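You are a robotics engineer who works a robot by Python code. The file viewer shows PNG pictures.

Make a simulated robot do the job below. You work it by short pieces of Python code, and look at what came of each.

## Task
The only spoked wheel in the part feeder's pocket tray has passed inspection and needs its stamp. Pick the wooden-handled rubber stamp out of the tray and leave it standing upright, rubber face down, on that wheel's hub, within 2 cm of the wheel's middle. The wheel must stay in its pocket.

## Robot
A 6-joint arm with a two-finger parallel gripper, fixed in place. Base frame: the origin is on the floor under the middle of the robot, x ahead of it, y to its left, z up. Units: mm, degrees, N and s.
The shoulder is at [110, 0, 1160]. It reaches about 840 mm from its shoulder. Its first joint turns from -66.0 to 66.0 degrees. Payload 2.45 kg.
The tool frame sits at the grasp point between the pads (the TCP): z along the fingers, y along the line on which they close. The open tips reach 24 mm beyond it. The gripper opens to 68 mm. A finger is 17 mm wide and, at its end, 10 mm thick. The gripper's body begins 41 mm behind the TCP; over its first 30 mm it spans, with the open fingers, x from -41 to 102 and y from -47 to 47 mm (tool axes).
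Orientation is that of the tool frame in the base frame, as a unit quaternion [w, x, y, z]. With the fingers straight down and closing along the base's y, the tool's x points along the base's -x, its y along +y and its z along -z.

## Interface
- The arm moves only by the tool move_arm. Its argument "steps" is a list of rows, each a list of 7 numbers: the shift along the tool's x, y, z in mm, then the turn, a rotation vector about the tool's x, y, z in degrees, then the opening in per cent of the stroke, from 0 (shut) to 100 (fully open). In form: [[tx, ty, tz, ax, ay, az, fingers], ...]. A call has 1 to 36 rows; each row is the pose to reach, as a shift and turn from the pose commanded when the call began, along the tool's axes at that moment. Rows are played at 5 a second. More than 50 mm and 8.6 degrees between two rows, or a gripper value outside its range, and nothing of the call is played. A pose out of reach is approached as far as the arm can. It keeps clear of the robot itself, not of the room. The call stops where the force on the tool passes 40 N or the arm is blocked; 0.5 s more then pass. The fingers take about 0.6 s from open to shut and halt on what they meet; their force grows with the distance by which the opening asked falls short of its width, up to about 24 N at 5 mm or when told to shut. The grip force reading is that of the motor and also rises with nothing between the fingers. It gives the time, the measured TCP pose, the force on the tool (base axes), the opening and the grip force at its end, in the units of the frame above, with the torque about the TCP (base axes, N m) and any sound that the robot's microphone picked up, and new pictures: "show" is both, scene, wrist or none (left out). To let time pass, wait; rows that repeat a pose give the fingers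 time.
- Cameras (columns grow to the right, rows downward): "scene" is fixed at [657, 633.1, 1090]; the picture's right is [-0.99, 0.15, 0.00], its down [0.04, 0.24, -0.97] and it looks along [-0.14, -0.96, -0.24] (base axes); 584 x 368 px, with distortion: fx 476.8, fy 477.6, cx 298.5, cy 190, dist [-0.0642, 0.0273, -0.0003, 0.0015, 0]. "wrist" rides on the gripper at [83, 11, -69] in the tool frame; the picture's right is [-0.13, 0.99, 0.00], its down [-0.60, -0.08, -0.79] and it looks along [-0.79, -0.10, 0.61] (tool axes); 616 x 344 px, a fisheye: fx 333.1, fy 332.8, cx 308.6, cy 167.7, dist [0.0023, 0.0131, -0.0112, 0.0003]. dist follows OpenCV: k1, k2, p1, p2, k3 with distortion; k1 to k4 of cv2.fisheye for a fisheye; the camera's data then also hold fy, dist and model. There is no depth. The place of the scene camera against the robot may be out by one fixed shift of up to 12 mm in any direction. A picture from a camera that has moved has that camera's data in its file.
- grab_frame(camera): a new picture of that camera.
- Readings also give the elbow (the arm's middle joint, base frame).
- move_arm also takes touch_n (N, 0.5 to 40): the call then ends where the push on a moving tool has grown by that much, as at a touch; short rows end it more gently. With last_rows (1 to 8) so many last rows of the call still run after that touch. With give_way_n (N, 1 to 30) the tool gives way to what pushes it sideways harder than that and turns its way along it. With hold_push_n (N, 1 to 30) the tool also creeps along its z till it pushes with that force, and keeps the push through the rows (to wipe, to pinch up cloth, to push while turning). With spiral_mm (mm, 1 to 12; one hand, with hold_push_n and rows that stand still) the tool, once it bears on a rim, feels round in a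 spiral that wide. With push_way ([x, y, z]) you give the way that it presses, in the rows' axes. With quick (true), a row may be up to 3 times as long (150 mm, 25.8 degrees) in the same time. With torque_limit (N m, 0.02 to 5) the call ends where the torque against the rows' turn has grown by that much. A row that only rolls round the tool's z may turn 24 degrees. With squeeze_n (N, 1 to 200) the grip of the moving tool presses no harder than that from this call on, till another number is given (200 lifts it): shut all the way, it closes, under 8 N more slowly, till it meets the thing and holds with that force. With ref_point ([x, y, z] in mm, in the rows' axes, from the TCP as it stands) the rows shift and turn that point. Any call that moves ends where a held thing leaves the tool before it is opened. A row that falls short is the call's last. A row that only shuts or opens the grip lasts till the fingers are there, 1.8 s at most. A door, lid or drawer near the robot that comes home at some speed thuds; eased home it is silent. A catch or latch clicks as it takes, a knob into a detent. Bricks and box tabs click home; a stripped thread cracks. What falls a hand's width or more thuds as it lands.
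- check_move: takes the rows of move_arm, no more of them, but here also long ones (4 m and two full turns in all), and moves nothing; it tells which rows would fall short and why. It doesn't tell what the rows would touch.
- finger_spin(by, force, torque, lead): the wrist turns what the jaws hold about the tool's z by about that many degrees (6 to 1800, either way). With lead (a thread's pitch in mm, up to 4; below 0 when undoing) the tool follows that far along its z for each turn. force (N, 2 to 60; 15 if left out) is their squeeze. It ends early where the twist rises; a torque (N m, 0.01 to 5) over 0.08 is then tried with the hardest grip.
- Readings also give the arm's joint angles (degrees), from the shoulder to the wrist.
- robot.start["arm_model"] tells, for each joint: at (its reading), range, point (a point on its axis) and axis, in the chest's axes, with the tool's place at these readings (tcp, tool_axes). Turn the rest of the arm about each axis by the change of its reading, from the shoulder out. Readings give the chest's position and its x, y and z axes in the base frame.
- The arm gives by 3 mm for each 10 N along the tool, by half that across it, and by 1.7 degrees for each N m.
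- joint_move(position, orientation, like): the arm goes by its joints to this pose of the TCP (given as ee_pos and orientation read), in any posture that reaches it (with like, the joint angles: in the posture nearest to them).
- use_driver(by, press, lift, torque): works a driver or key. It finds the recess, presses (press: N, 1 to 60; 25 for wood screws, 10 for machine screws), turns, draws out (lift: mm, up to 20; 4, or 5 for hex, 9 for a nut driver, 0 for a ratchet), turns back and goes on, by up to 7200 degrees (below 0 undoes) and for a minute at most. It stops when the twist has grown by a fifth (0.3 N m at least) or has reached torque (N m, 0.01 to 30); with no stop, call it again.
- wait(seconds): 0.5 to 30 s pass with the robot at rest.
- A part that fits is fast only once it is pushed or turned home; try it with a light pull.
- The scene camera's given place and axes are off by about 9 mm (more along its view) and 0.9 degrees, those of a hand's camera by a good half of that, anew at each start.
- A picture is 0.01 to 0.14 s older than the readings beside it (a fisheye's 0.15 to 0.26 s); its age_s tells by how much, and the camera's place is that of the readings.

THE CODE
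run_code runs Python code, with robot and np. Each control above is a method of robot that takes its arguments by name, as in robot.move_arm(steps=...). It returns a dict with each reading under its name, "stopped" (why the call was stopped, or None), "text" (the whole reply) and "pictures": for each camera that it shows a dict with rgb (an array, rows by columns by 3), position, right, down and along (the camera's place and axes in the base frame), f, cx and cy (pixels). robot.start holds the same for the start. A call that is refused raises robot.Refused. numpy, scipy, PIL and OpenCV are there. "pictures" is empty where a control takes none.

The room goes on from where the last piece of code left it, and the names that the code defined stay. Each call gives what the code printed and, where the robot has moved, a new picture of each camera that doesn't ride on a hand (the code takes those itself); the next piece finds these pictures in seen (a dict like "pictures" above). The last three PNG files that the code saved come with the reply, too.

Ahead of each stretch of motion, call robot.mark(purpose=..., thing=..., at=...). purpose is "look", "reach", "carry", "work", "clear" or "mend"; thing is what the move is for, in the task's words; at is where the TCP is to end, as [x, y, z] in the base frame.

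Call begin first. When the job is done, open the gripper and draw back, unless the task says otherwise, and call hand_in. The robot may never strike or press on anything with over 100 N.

Request:
begin()

```text
The code runs in /workdir/runs/start0.
time_s: 0.0
ee_pos: [347.1, -307.3, 973.8]
orientation: [0.0, 0.0, 1.0, 0.0]
force: [0.0, -0.4, -0.5]
moment: [-0.03, 0.0, -0.01]
opening: 67.7
gripper_force: 0.0
joint angles: [52.4, 28.7, 0.0, 118.5, 0.0, 32.9, -52.3]
elbow: [215.7, -142.1, 1423.8]
chest position: [109.9, 0.4, 1160.2]
chest axes: [[1.0, 0.0, 0.0], [0.0, 1.0, 0.0], [0.0, 0.0, 1.0]]
at 0 s; pictures: scene
```

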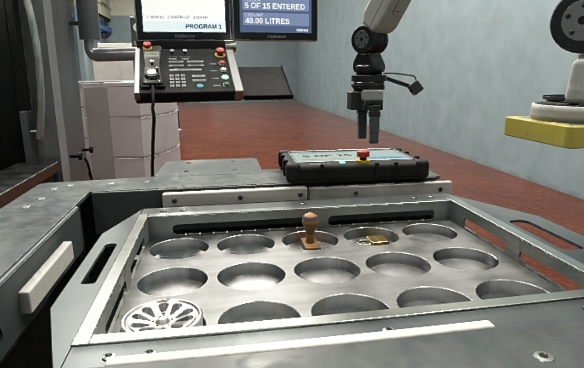

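```python
from PIL import Image
import cv2
print({k:v for k,v in robot.start.items() if k not in('pictures',)})
s=robot.grab_frame(camera='scene'); w=robot.grab_frame(camera='wrist')
S=s['pictures']['scene']; W=w['pictures']['wrist']
print({k:v for k,v in S.items() if k!='rgb'});print({k:v for k,v in W.items() if k!='rgb'})
Image.fromarray(S['rgb']).resize((584*3,368*3),Image.LANCZOS).save('s.png')
Image.fromarray(W['rgb']).resize((616*2,344*2),Image.LANCZOS).save('w.png')
```

```text
{'stopped': None, 'text': 'time_s: 0.0\nee_pos: [347.1, -307.3, 973.8]\norientation: [0.0, 0.0, 1.0, 0.0]\nforce: [0.0, -0.4, -0.5]\nmoment: [-0.03, 0.0, -0.01]\nopening: 67.7\ngripper_force: 0.0\njoint angles: [52.4, 28.7, 0.0, 118.5, 0.0, 32.9, -52.3]\nelbow: [215.7, -142.1, 1423.8]\nchest position: [109.9, 0.4, 1160.2]\nchest axes: [[1.0, 0.0, 0.0], [0.0, 1.0, 0.0], [0.0, 0.0, 1.0]]', 'time_s': 0.0, 'ee_pos': [347.1, -307.3, 973.8], 'orientation': [0.0, 0.0, 1.0, 0.0], 'force': [0.0, -0.4, -0.5], 'moment': [-0.03, 0.0, -0.01], 'opening': 67.7, 'gripper_force': 0.0, 'joint angles': [52.4, 28.7, 0.0, 118.5, 0.0, 32.9, -52.3], 'elbow': [215.7, -142.1, 1423.8], 'chest position': [109.9, 0.4, 1160.2], 'chest axes': [[1.0, 0.0, 0.0], [0.0, 1.0, 0.0], [0.0, 0.0, 1.0]], 'arm_model': {'at': [52.36, 28.67, 0.0, 118.47, -0.02, 32.87, -52.34], 'range': [[-64.0, 64.0], [-18.0, 155.0], [0.0, 0.0], [2.0, 147.0], [-164.0, 164.0], [-115.0, 115.0], [-172.0, 172.0]], 'point': [[0.0, 0.0, -118.0], [0.0, 0.0, 0.0], [27.8, -36.1, 83.4], [108.2, -140.2, 264.2], [159.3, -206.5, 187.5], [236.6, -306.8, -8.5], [236.6, -306.8, -74.5]], 'axis': [[0.0, 0.0, -1.0], [0.7919, 0.6107, 0.0], [0.0, 0.0, 0.0], [0.7919, 0.6107, 0.0], [0.3314, -0.4298, -0.8399], [0.7917, 0.6109, -0.0002], [-0.0002, -0.0001, -1.0]], 'slides':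 [False, False, False, False, False, False, False], 'tcp': [236.6, -306.8, -185.5], 'tool_axes': [[-1.0, 0.0001, 0.0002], [0.0001, 1.0, -0.0001], [-0.0002, -0.0001, -1.0]]}}
{'position': array([ 657. ,  633.1, 1090. ]), 'right': array([-0.9891,  0.1475,  0.    ]), 'down': array([ 0.0358,  0.2401, -0.9701]), 'along': array([-0.1431, -0.9595, -0.2428]), 'f': 476.8, 'cx': 298.5, 'cy': 190.0, 'fy': 477.6, 'dist': array([-0.0642,  0.0273, -0.0003,  0.0015,  0.    ]), 'model': 'radial', 'age_s': 0.055}
{'position': array([ 262.8, -295.8, 1042.9]), 'right': array([0.1291, 0.9916, 0.001 ]), 'down': array([ 0.6038, -0.0793,  0.7932]), 'along': array([ 0.7866, -0.1017, -0.609 ]), 'f': 333.1, 'cx': 308.6, 'cy': 167.7, 'fy': 332.8, 'dist': array([ 0.0023,  0.0131, -0.0112,  0.0003]), 'model': 'fisheye', 'age_s': 0.237}
at 0 s; pictures: s.png, w.png
```

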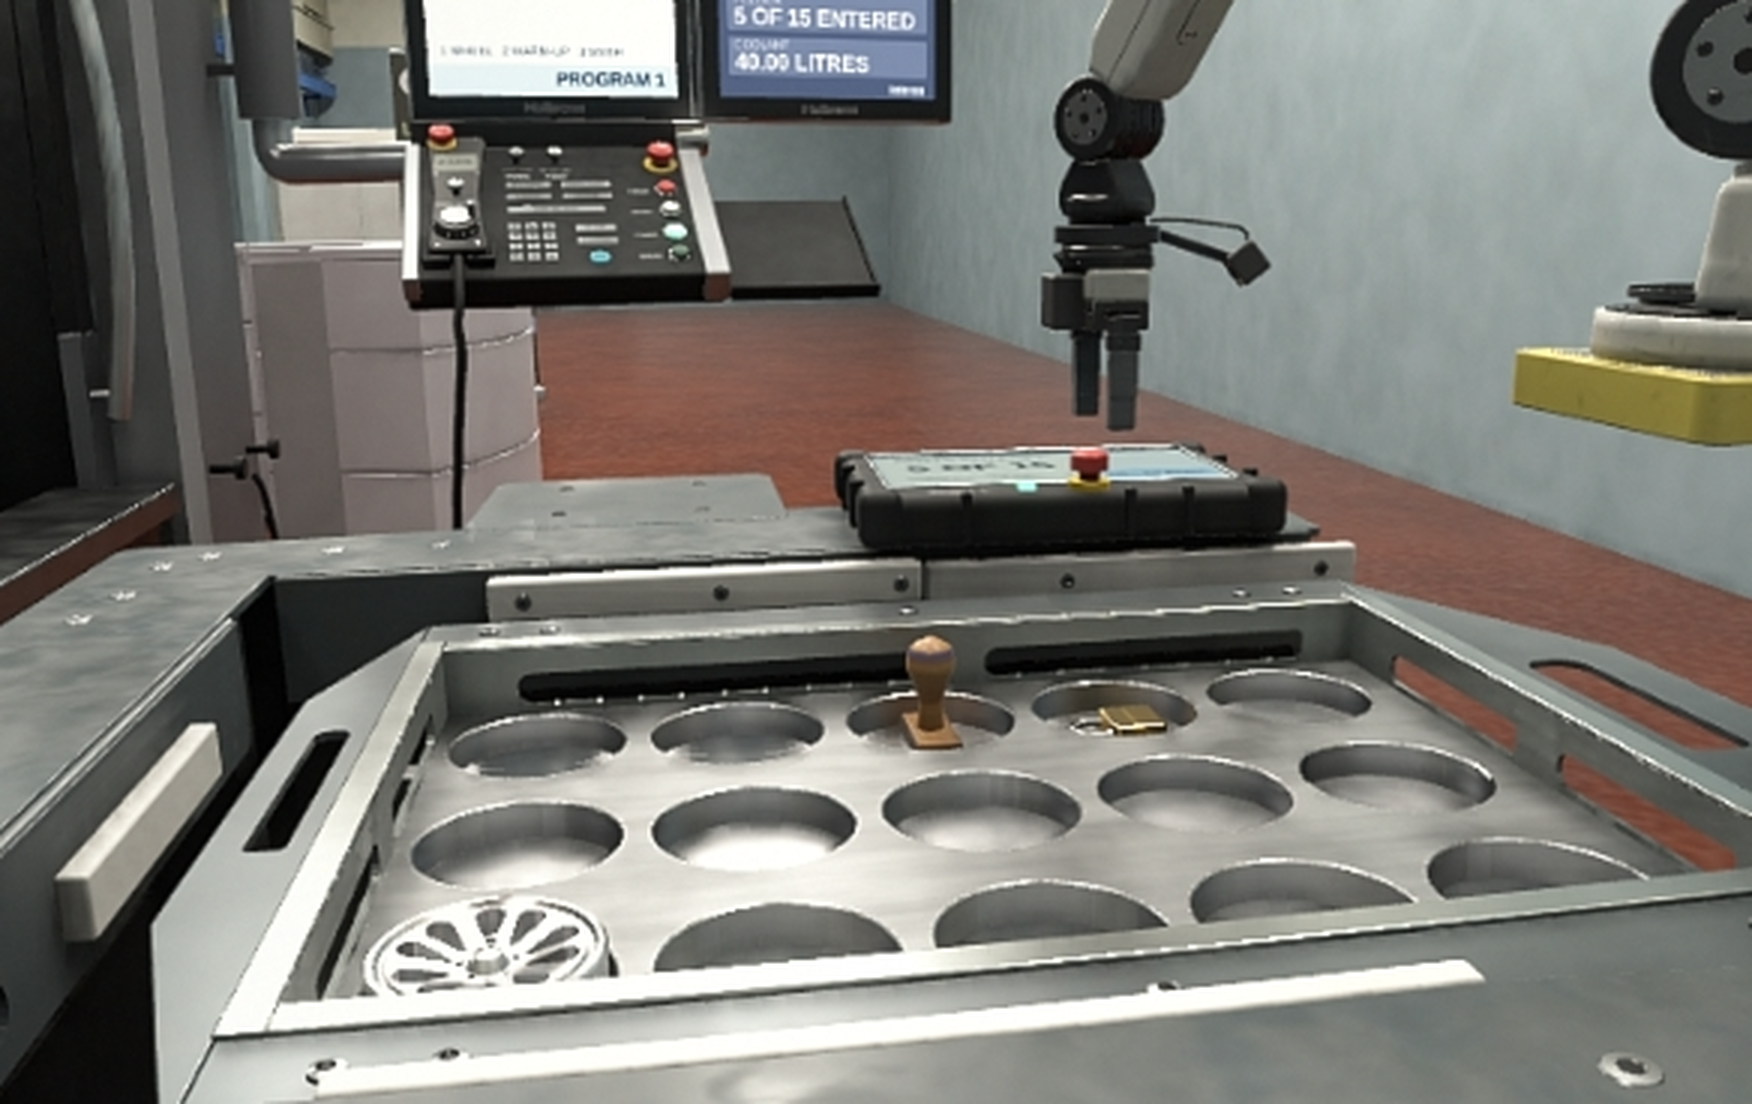

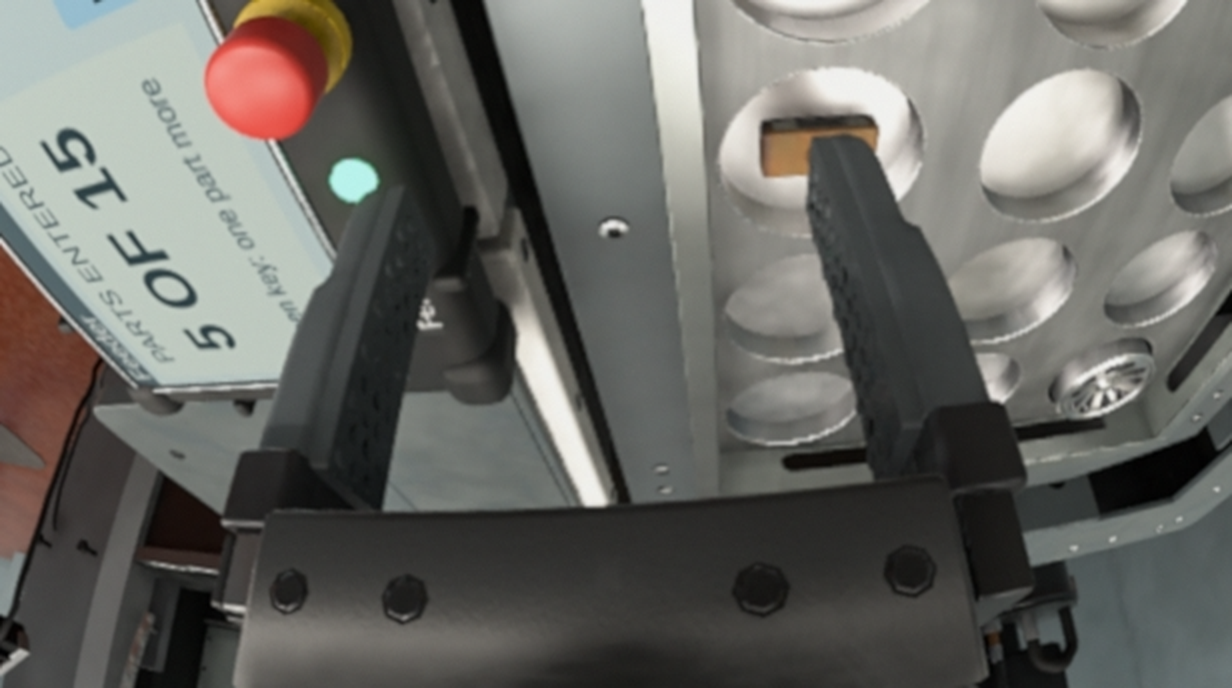

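```python
def ray(P,u,v):
    K=np.array([[P['f'],0,P['cx']],[0,P['fy'],P['cy']],[0,0,1.]])
    pt=np.array([[[u,v]]],float)
    if P['model']=='fisheye': n=cv2.fisheye.undistortPoints(pt,K,np.array(P['dist'],float))[0,0]
    else: n=cv2.undistortPoints(pt,K,np.array(P['dist'],float))[0,0]
    d=n[0]*np.array(P['right'])+n[1]*np.array(P['down'])+np.array(P['along'])
    return np.array(P['position'],float),d/np.linalg.norm(d)
def proj(P,X):
    K=np.array([[P['f'],0,P['cx']],[0,P['fy'],P['cy']],[0,0,1.]])
    X=np.atleast_2d(np.array(X,float))-P['position']
    c=np.stack([X@P['right'],X@P['down'],X@P['along']],1).reshape(-1,1,3)
    if P['model']=='fisheye': p,_=cv2.fisheye.projectPoints(c,np.zeros(3),np.zeros(3),K,np.array(P['dist'],float))
    else: p,_=cv2.projectPoints(c,np.zeros(3),np.zeros(3),K,np.array(P['dist'],float))
    return p.reshape(-1,2)
def tri(*rs):
    A=np.zeros((3,3));b=np.zeros(3)
    for o,d in rs:
        M=np.eye(3)-np.outer(d,d);A+=M;b+=M@o
    X=np.linalg.solve(A,b)
    return X,[round(float(np.linalg.norm(np.cross(X-o,d))),1) for o,d in rs]
def onz(P,u,v,z):
    o,d=ray(P,u,v);return o+d*(z-o[2])/d[2]
from PIL import ImageDraw
def crop(P,x0,y0,x1,y1,k,name,step=10,pts=None):
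    im=Image.fromarray(P['rgb']).crop((x0,y0,x1,y1)).resize(((x1-x0)*k,(y1-y0)*k),Image.BICUBIC)
    d=ImageDraw.Draw(im)
    for x in range((x0//step+1)*step,x1,step):
        X=(x-x0+.5)*k; d.line([X,0,X,8],fill=(255,255,0)); d.text((X+2,8),str(x),fill=(255,255,0))
    for y in range((y0//step+1)*step,y1,step):
        Y=(y-y0+.5)*k; d.line([0,Y,8,Y],fill=(255,255,0)); d.text((10,Y-4),str(y),fill=(255,255,0))
    if pts is not None:
        for u,v in pts:
            X=(u-x0+.5)*k;Y=(v-y0+.5)*k; d.ellipse([X-2,Y-2,X+2,Y+2],fill=(255,0,0))
    im.save(name)
S0,W0=S,W
crop(S,270,200,350,265,12,'a.png')
crop(S,110,285,220,345,10,'b.png')
crop(W,340,10,616,240,5,'c.png',20)
```

```text
at 0 s; pictures: a.png, b.png, c.png
```

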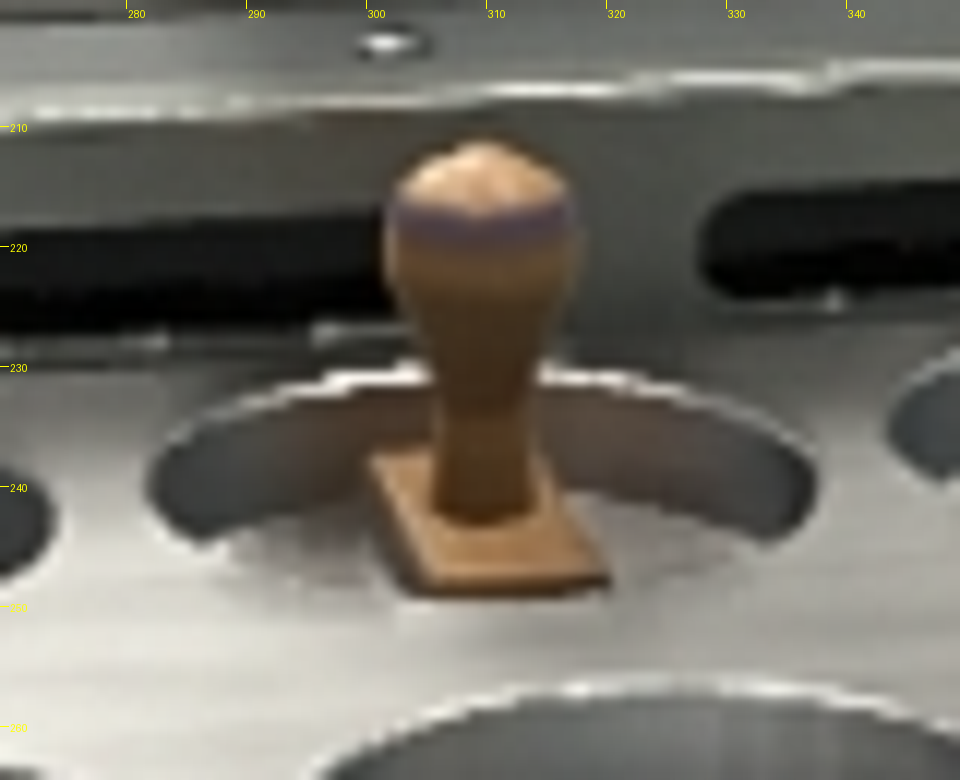

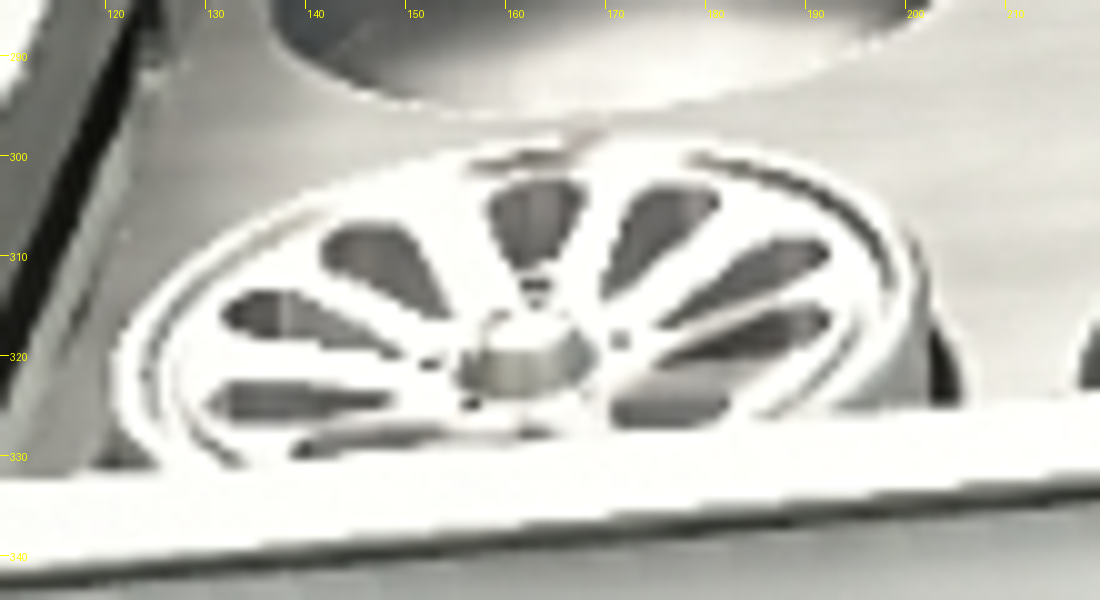

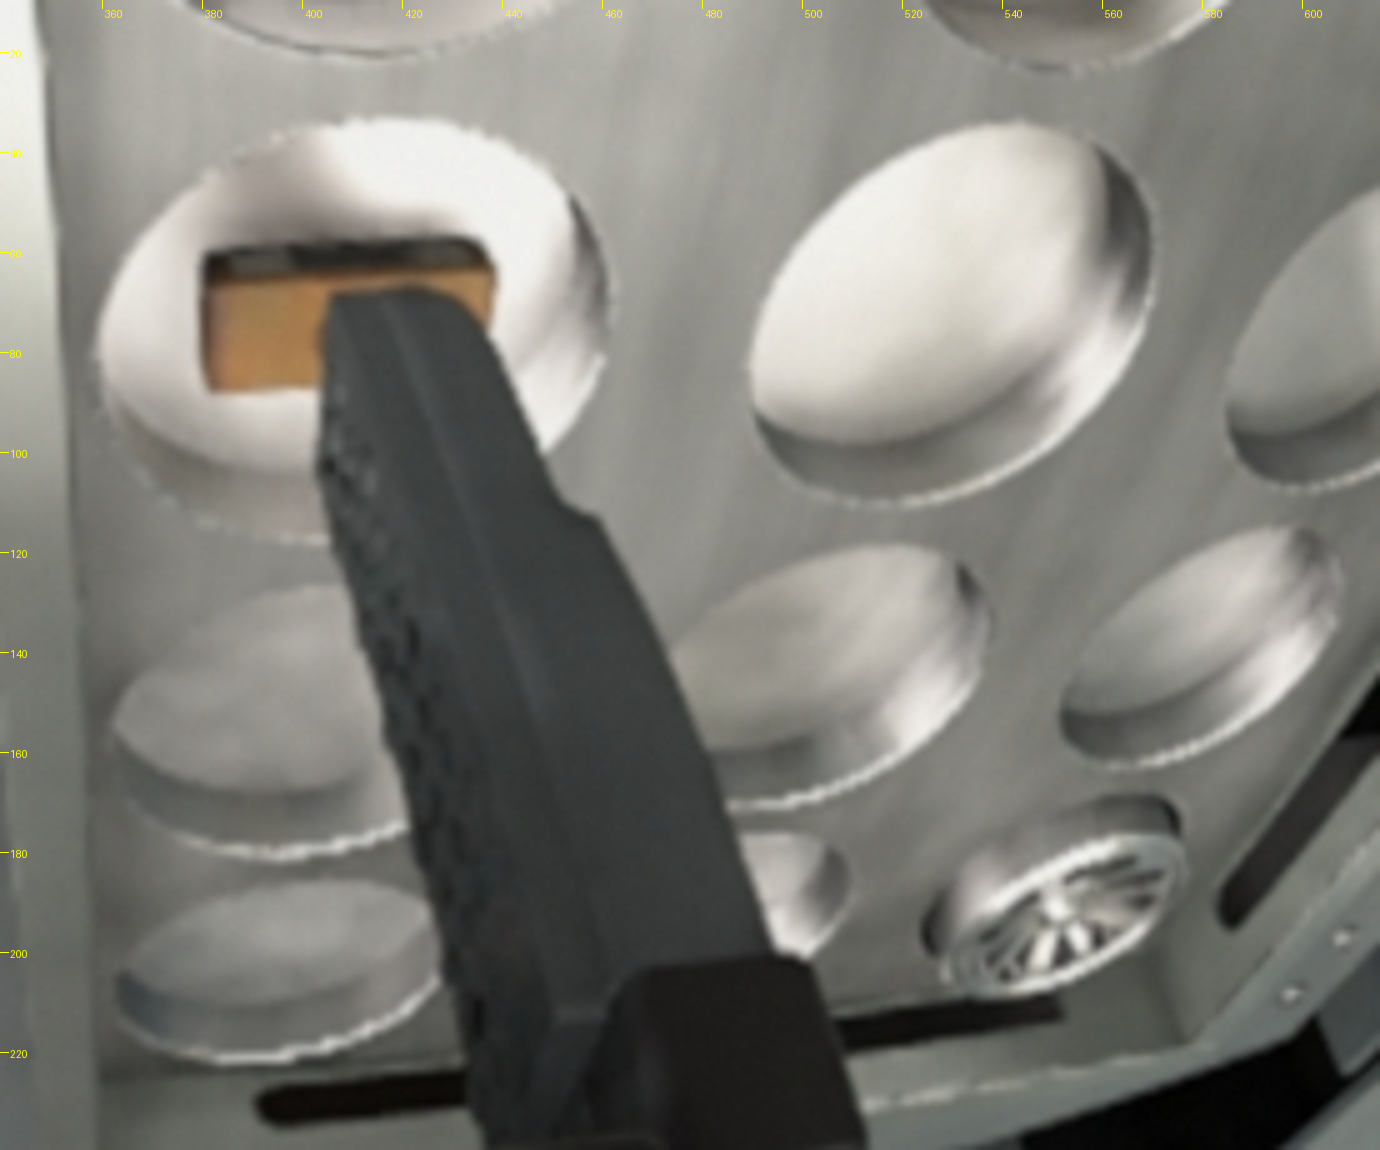

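```python
print('wheel',tri(ray(S,162,319),ray(W,552.5,192.5)))
print('base far(-y) +x corner',tri(ray(S,300.3,237.5),ray(W,381,88)))
print('base +y -x corner',tri(ray(S,320.3,247.3),ray(W,438.5,63)))
print('pocket r2c3',tri(ray(S,327,270),ray(W,530,72)))
print('pocket r1c3',tri(ray(S,309.7,240),ray(W,410,75)))
print('pocket r1c5',tri(ray(S,179,248),ray(W,396,204)))
print('estop top',tri(ray(S,363,151.5),ray(W,131,41)))
print('green',tri(ray(S,342,162),ray(W,177,90)))
print('screw',tri(ray(S,302,203),ray(W,306.5,114)))
print(proj(S,[[347.1,-307.3+39,973.8-24],[347.1,-307.3-39,973.8-24]]))
crop(S,340,70,430,170,10,'a.png',pts=proj(S,[[347.1,-307.3+39,973.8-24],[347.1,-307.3-39,973.8-24],[262.8, -295.8, 1042.9]]))
```

```text
wheel (array([740.86966709,  86.27494949, 785.45928334]), [9.4, 9.4])
base far(-y) +x corner (array([ 511.5056479 , -249.21991442,  761.00893652]), [12.8, 12.8])
base +y -x corner (array([ 480.94271216, -187.45896213,  762.53605571]), [14.2, 14.2])
pocket r2c3 (array([491.00802829, -70.94900409, 768.29400657]), [15.2, 15.2])
pocket r1c3 (array([ 495.2368367 , -218.88389761,  765.01991392]), [15.3, 15.3])
pocket r1c5 (array([ 749.89133209, -212.58535723,  766.96279546]), [7.9, 7.9])
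estop top (array([ 341.31794013, -406.05948967,  902.62519297]), [14.5, 14.5])
green (array([ 393.3382169 , -405.52810381,  880.21574637]), [11.9, 11.9])
screw (array([ 497.00278437, -330.63639704,  808.34017551]), [12.1, 12.1])
[[386.07745352 143.75741467]
 [374.28509685 138.37408529]]
at 0 s; pictures: a.png
```

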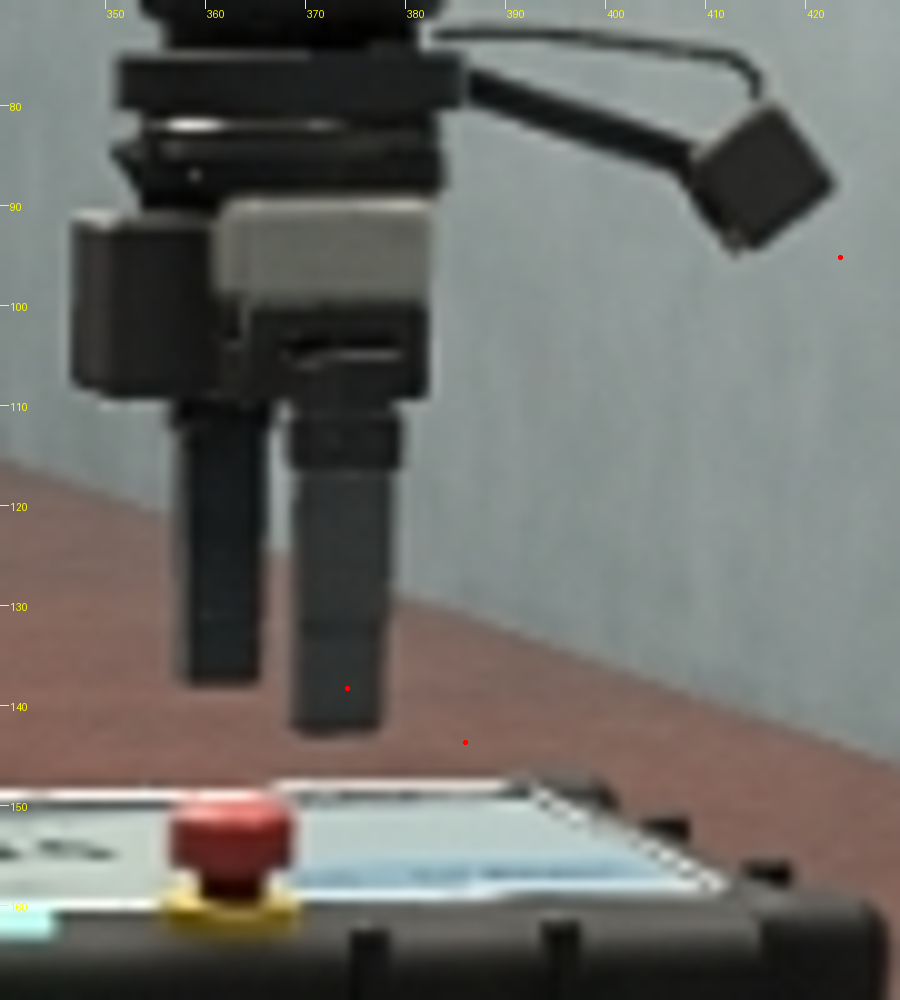

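```python
from scipy.spatial.transform import Rotation as Rot
def Rq(q): return Rot.from_quat([q[1],q[2],q[3],q[0]]).as_matrix()
R0=Rq(robot.start['orientation']);p0=np.array(robot.start['ee_pos'])
pts=[p0+R0@np.array([x,y,24]) for x in(-8.5,8.5) for y in(-43.85,-33.85,33.85,43.85)]
pp=proj(W,pts);print(pp)
crop(W,100,50,260,270,5,'a.png',20,pts=pp)
crop(W,380,40,540,260,5,'b.png',20,pts=pp)
crop(S,130,180,470,260,5,'c.png',20)
```

```text
[[206.39161886 135.81655252]
 [228.42036102 133.27099288]
 [394.9682297  118.0624876 ]
 [419.29255478 116.43628235]
 [191.61567311 106.43261589]
 [215.19495142 102.9331159 ]
 [397.50141557  84.46559618]
 [424.11590066  83.0308911 ]]
at 0 s; pictures: a.png, b.png, c.png
```

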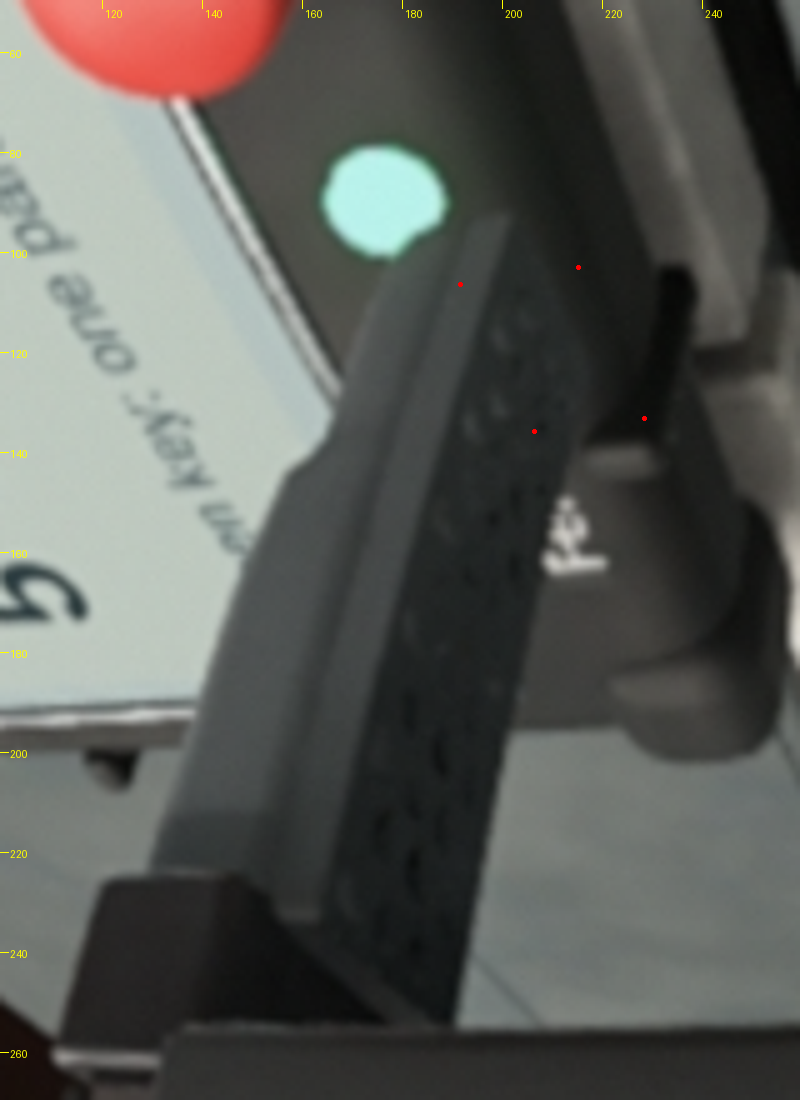

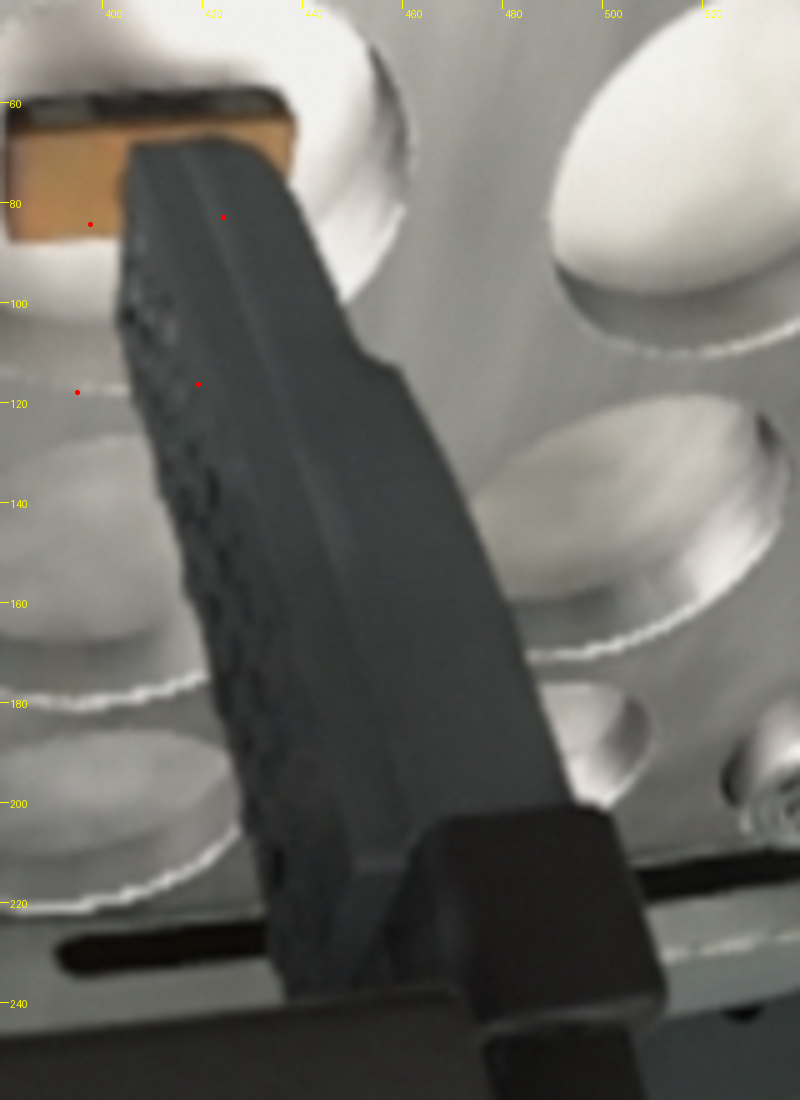

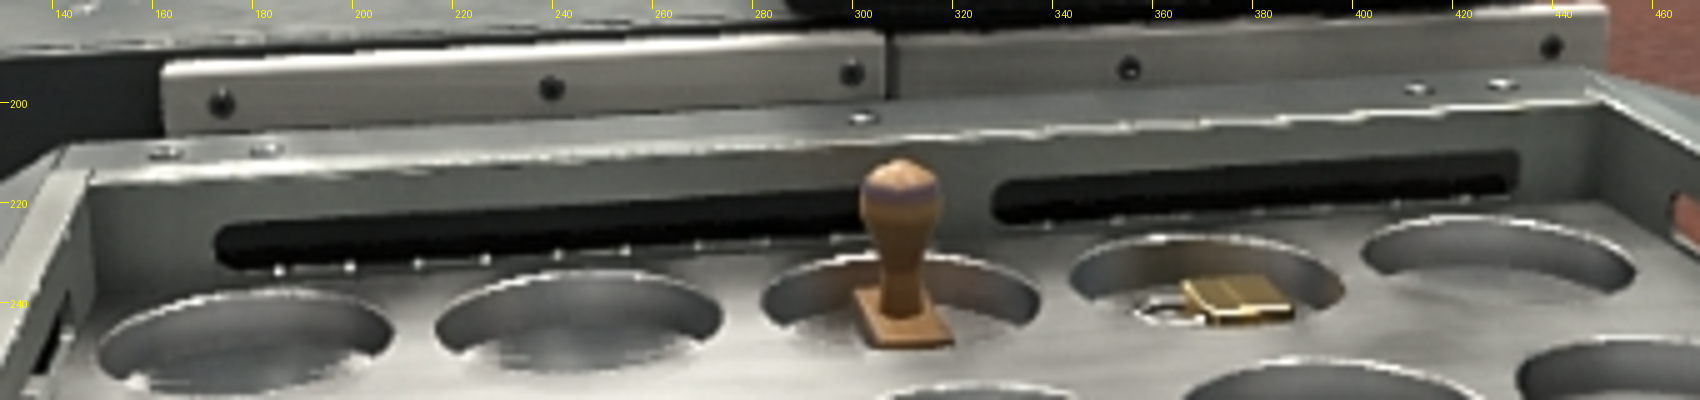

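```python
crop(W,230,90,400,260,6,'a.png',10)
crop(S,120,225,350,335,6,'b.png',10)
crop(S,330,215,560,325,6,'c.png',10)
```

```text
at 0 s; pictures: a.png, b.png, c.png
```

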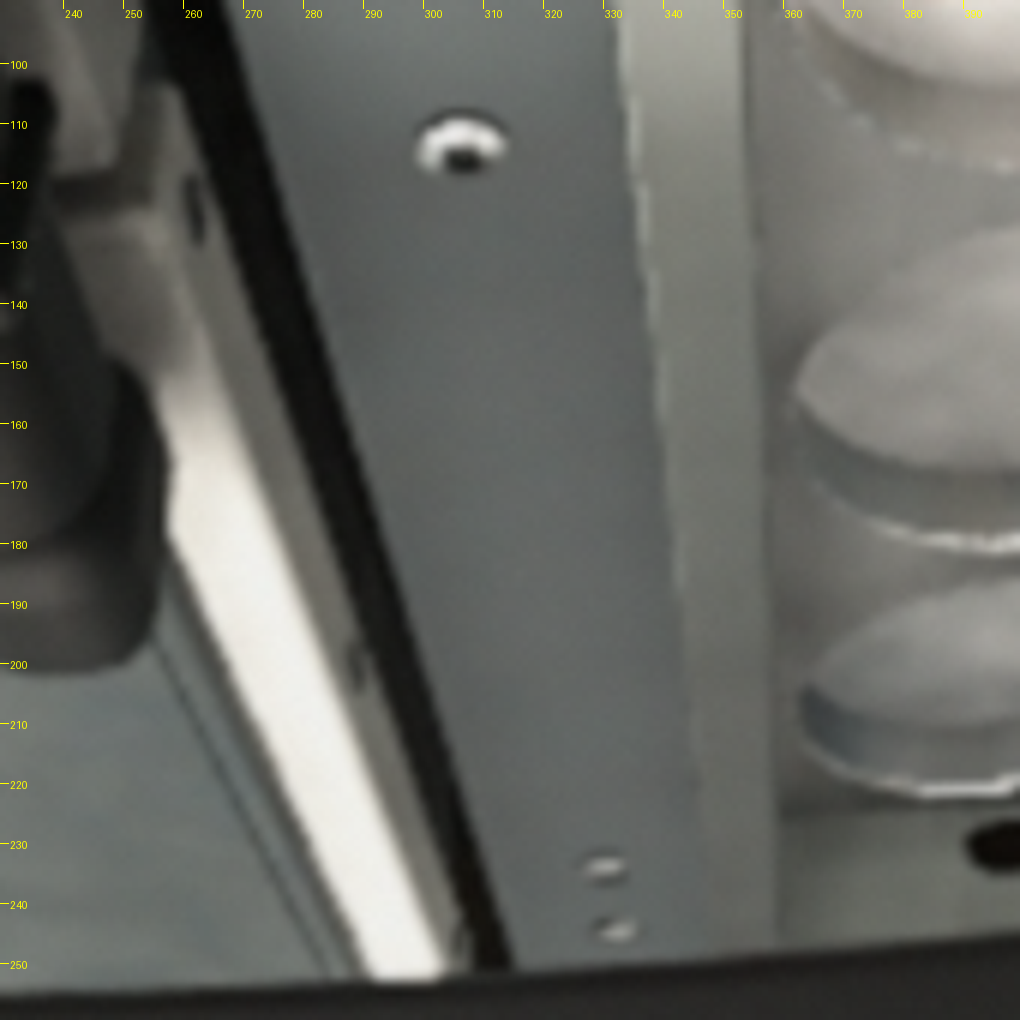

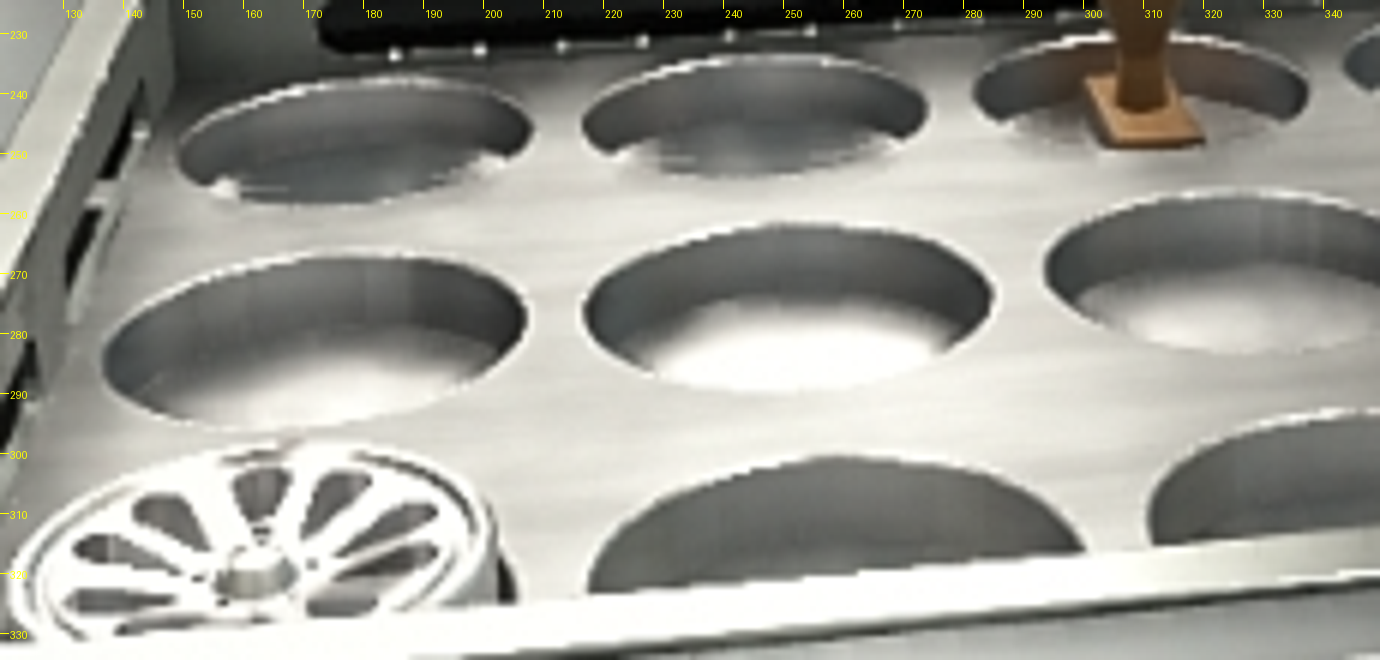

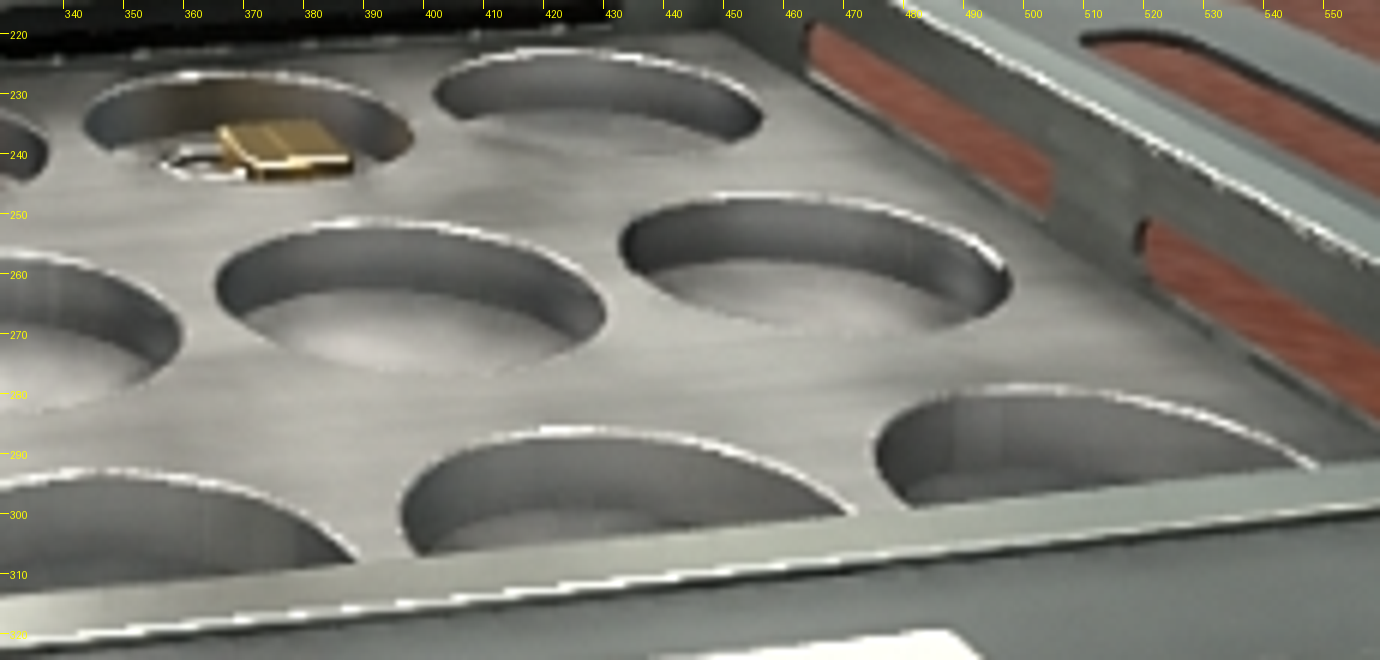

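```python
from scipy.optimize import least_squares
views={'S':(S0,None,None),'W0':(W0,p0,R0)}
def cpx(x0,y0,k,L): return [(x0+X/k-.5,y0+Y/k-.5) for X,Y in L]
rims={'S':{},'W0':{}}
b=lambda L:cpx(120,225,6,L); c=lambda L:cpx(330,215,6,L); wv=lambda L:cpx(340,10,5,L)
rims['S']={(4,0):b([(178,160),(390,79),(533,128),(320,205)]),(3,0):b([(581,125),(760,56),(929,108),(750,178)]),
 (2,0):b([(973,92),(1090,37),(1190,36),(1309,92)]),(4,1):b([(102,360),(350,254),(528,318),(280,430)]),
 (3,1):b([(583,312),(800,222),(995,296),(790,392)]),(2,1):b([(1044,268),(1230,191),(1250,354)])+c([(183,335)]),
 (3,2):b([(588,585),(850,455),(1080,545)]),(2,2):b([(1147,515),(1350,411)])+c([(350,553)]),
 (1,0):c([(83,125),(220,74),(415,135)]),(0,0):c([(433,95),(560,51),(763,117)]),
 (1,1):c([(215,285),(380,220),(607,313)]),(0,1):c([(618,245),(770,195),(1013,283)]),
 (1,2):c([(400,515),(580,429),(845,507)]),(0,2):c([(874,452),(1030,387),(1310,462)])}
rims['W0']={(2,0):wv([(97,355),(385,118),(612,300),(210,175),(300,542),(570,435)]),(2,1):wv([(749,380),(1010,121),(1155,250),(890,506),(1060,440),(850,200)]),
 (3,0):wv([(111,725),(280,853),(310,585)]),(4,0):wv([(115,990),(250,1060),(310,879)]),(3,1):wv([(890,544),(992,630),(760,806),(900,760)]),
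 (3,2):wv([(1059,720),(1130,768),(1280,527),(1343,590)]),(2,2):wv([(1226,410),(1300,490)]),(1,0):wv([(370,57)]),(1,1):wv([(1065,72)])}
obs={'screw':{'S':(301.7,203),'W0':(306.5,114.5)},'sc1':{'S':(182.5,209.3),'W0':(330.2,234)},'sc2':{'S':(162.5,210),'W0':(332.2,244.7)},
 'r1':{'S':(299.7,194.3),'W0':(261.8,124.5)},'r2':{'S':(239.8,197.3),'W0':(288.8,200.5)},'r3':{'S':(173.8,200.5),'W0':(306.3,245.5)},
 'estop':{'S':(362.7,152),'W0':(131.5,39.5)},'green':{'S':(342,162),'W0':(176.5,89.5)},
 'hub':{'S':(162,319.5),'W0':(552.5,192.5)},'bc_xp_ym':{'S':(300.3,237.5),'W0':(381.5,88)},'bc_xm_yp':{'S':(320.3,247.3),'W0':(438.5,63)}}
known=[('S',p0+np.array([0,40,-24]),(373.2,142.5),0.7),('S',p0+np.array([0,-40,-24]),(361.5,137.5),0.7)]
ftips=[((8.5,-1),(201.5,92)),((-8.5,-1),(217,123)),((8.5,1),(406,68.5)),((-8.5,1),(403,103))]
def cam(name,x):
    P,p,R=views[name];Q=dict(P)
    if p is None: dR=Rot.from_rotvec(np.radians(x[0:3])).as_matrix();dp=x[3:6]
    else: dR=Rot.from_rotvec(R@np.radians(x[6:9])).as_matrix();dp=R@x[9:12]
    for k in('right','down','along'):Q[k]=dR@P[k]
    Q['position']=P['position']+dp;return Q
def pocket(x,i,j):
    a=np.radians(x[15]);u=(i-2)*x[16];v=j*x[17]
    return np.array([x[12]+u*np.cos(a)-v*np.sin(a),x[13]+u*np.sin(a)+v*np.cos(a),x[14]])
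def res(x):
    r=list(x[0:3]/0.7)+list(x[3:6]/9)+list(x[6:9]/0.4)+list(x[9:12]/3.5)+[(x[19]-35)/2]
    C={n:cam(n,x) for n in views}
    for n,d in rims.items():
        for (i,j),L in d.items():
            c0=pocket(x,i,j)
            for u,v in L:
                f=lambda u,v:np.linalg.norm(onz(C[n],u,v,c0[2])-c0)-x[18]
                e=f(u,v);g=np.hypot(f(u+.2,v)-e,f(u,v+.2)-e)/.2
                r.append(e/g/0.6)
    for k,(nm,d) in enumerate(obs.items()):
        X=x[20+3*k:23+3*k]
        for n,uv in d.items(): r+=list((proj(C[n],X)[0]-uv)/(1.5 if nm in('estop',) else 0.7))
    for n,X,uv,s_ in known: r+=list((proj(C[n],X)[0]-uv)/s_)
    for (fx,sg),uv in ftips: r+=list((proj(C['W0'],p0+R0@np.array([fx,sg*x[19],24]))[0]-uv)/2.0)
    return np.array(r)
def solve():
    x0=np.r_[np.zeros(12),490,-218,765,0,125,150,53,35,np.concatenate([tri(*[ray(views[n][0],*uv) for n,uv in d.items()])[0] for d in obs.values()])]
    o=least_squares(res,x0,loss='soft_l1',f_scale=2);x=o.x
    sd=np.sqrt(np.diag(np.linalg.inv(o.jac.T@o.jac)))
    np.set_printoptions(precision=2,suppress=True,linewidth=150)
    print('rms',np.sqrt(np.mean(o.fun**2)),'max',np.abs(o.fun).max());print('scene',x[:6],'wrist',x[6:12],sd[6:12]);print('tray',x[12:20],sd[12:20])
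    PT={}
    for k,nm in enumerate(obs): PT[nm]=x[20+3*k:23+3*k];print(nm,PT[nm],sd[20+3*k:23+3*k])
    print('pocket42',pocket(x,4,2))
    return x,PT
X,PT=solve()
Sc=cam('S',X)
cen=(PT['bc_xp_ym']+PT['bc_xm_yp'])/2;print(cen)
def ony(P,u,v,y):
    o,d=ray(P,u,v);return o+d*(y-o[1])/d[1]
for uv in[(309.7,211.3),(301.5,219.5),(317.8,219.5),(305.7,233),(313.7,233),(309.7,241.5)]:print(uv,ony(Sc,*uv,cen[1]))
```

```text
rms 0.5584658545357164 max 2.80078830332916
scene [ -0.08  -0.37  -0.88 -10.08   9.73   0.1 ] wrist [-0.12 -0.12  0.26 -9.13 -0.1   3.07] [0.14 0.14 0.3  1.1  0.69 1.42]
tray [ 485.59 -217.33  772.73    0.38  124.03  146.01   54.97   35.56] [1.77 1.33 2.09 0.31 1.27 1.53 0.57 0.64]
screw [ 481.96 -325.41  815.83] [1.98 1.12 2.04]
sc1 [ 731.94 -323.86  815.87] [4.29 2.37 2.03]
sc2 [ 772.22 -323.75  816.26] [4.67 2.58 2.05]
r1 [ 479.82 -366.46  824.91] [2.01 1.35 2.  ]
r2 [ 612.09 -365.42  825.09] [3.2  1.88 1.94]
r3 [ 752.09 -363.61  824.17] [4.51 2.57 2.01]
estop [ 330.   -387.35  910.27] [1.73 2.62 3.27]
green [ 378.91 -389.51  889.91] [1.35 1.47 1.71]
hub [732.62  76.37 784.79] [4.66 4.61 2.28]
bc_xp_ym [ 498.84 -247.82  766.76] [2.1  1.35 2.41]
bc_xm_yp [ 470.37 -188.01  766.24] [1.91 1.67 2.38]
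pocket42 [731.71  76.34 772.73]
[ 484.6  -217.92  766.5 ]
(309.7, 211.3) [ 485.   -217.92  829.16]
(301.5, 219.5) [ 501.01 -217.92  813.68]
(317.8, 219.5) [ 469.12 -217.92  811.83]
(305.7, 233) [ 492.91 -217.92  785.89]
(313.7, 233) [ 477.14 -217.92  784.89]
(309.7, 241.5) [ 485.05 -217.92  767.95]
at 0 s; pictures: none, as the robot has not moved
```

```python
def row(p_from,R_from,p,R,g):
    return list(R_from.T@(np.array(p,float)-p_from))+list(np.degrees(Rot.from_matrix(R_from.T@R).as_rotvec()))+[g]
for tilt in (0,10,15):
    Rt=Rot.from_euler('y',-tilt,degrees=True).as_matrix()@R0
    print(tilt,Rt[:,2])
    rows=[row(p0,R0,p,Rt,100) for p in [(450,-222,900),(485,-218,813),(485,-218,890),(700,60,890),(732,76,885),(732,76,847),(745,80,885)]]
    print(robot.check_move(steps=rows)['text'])
```

```text
0 [ 0.  0. -1.]
every row is in reach
10 [ 0.17  0.   -0.98]
every row is in reach
15 [ 0.26  0.   -0.97]
every row is in reach
at 0 s; pictures: scene
```

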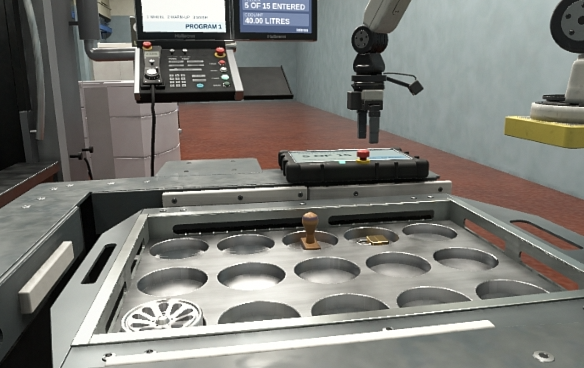

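```python
from scipy.interpolate import CubicSpline
cmd_p=p0.copy();cmd_R=R0.copy()
def ease(t): return 0.5-0.5*np.cos(np.pi*t)
def bez(P,t):
    P=[np.array(p,float) for p in P]
    while len(P)>1:P=[(1-t)*a+t*b for a,b in zip(P[:-1],P[1:])]
    return P[0]
def path_rows(ctrl,n,g,R=None):
    R=cmd_R if R is None else R
    ts=np.linspace(0,1,400);C=np.array([bez([cmd_p]+list(ctrl),t) for t in ts])
    L=np.r_[0,np.cumsum(np.linalg.norm(np.diff(C,axis=0),axis=1))]
    rv=Rot.from_matrix(cmd_R.T@R).as_rotvec();rows=[]
    for i in range(1,n+1):
        e=ease(i/n);p=np.array([np.interp(e*L[-1],L,C[:,k]) for k in range(3)])
        rows.append([float(v) for v in row(cmd_p,cmd_R,p,cmd_R@Rot.from_rotvec(rv*e).as_matrix(),g)])
    return rows
def go(ctrl,n,g,R=None,**kw):
    global cmd_p,cmd_R
    r=robot.move_arm(steps=path_rows(ctrl,n,g,R),**kw)
    if r['stopped']: cmd_p=np.array(r['ee_pos']);cmd_R=Rq(r['orientation'])
    else:
        cmd_p=np.array(ctrl[-1],float)
        if R is not None:cmd_R=R
    print(r['text']);return r
def snap(name,r):
    import time;time.sleep(0.3)
    w=robot.grab_frame(camera='wrist');P=w['pictures']['wrist']
    views[name]=(P,np.array(w.get('ee_pos',r['ee_pos'])),Rq(w.get('orientation',r['orientation'])))
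    Image.fromarray(P['rgb']).resize((616*2,344*2),Image.LANCZOS).save('w.png');return P
robot.mark(purpose='reach',thing='wooden-handled rubber stamp',at=[485,-218,811])
r=go([(420,-240,950),(460,-220,885)],8,100)
W1=snap('W1',r)
print(proj(cam('W1',X),[[485,-218,813],PT['bc_xp_ym'],PT['bc_xm_yp'],PT['hub'],PT['screw']]))
crop(W1,220,0,400,140,7,'a.png',10)
```

```text
time_s: 2.0
ee_pos: [458.6, -220.2, 885.4]
orientation: [0.0, 0.0, 1.0, 0.0]
force: [0.1, 0.5, -0.6]
moment: [0.01, 0.02, 0.0]
opening: 67.7
gripper_force: 0.0
joint angles: [32.1, 45.2, 0.0, 110.5, -0.1, 24.4, -32.0]
elbow: [314.1, -128.2, 1363.1]
joints allow a turn about the tool's z of: [200.0, -140.0]
chest position: [109.9, 0.4, 1160.2]
chest axes: [[1.0, 0.0, 0.0], [0.0, 1.0, 0.0], [0.0, 0.0, 1.0]]
[[314.07  72.85]
 [269.81  53.5 ]
 [360.75   2.98]
 [561.99 209.87]
 [127.9  101.04]]
at 2 s; pictures: scene, w.png, a.png
```

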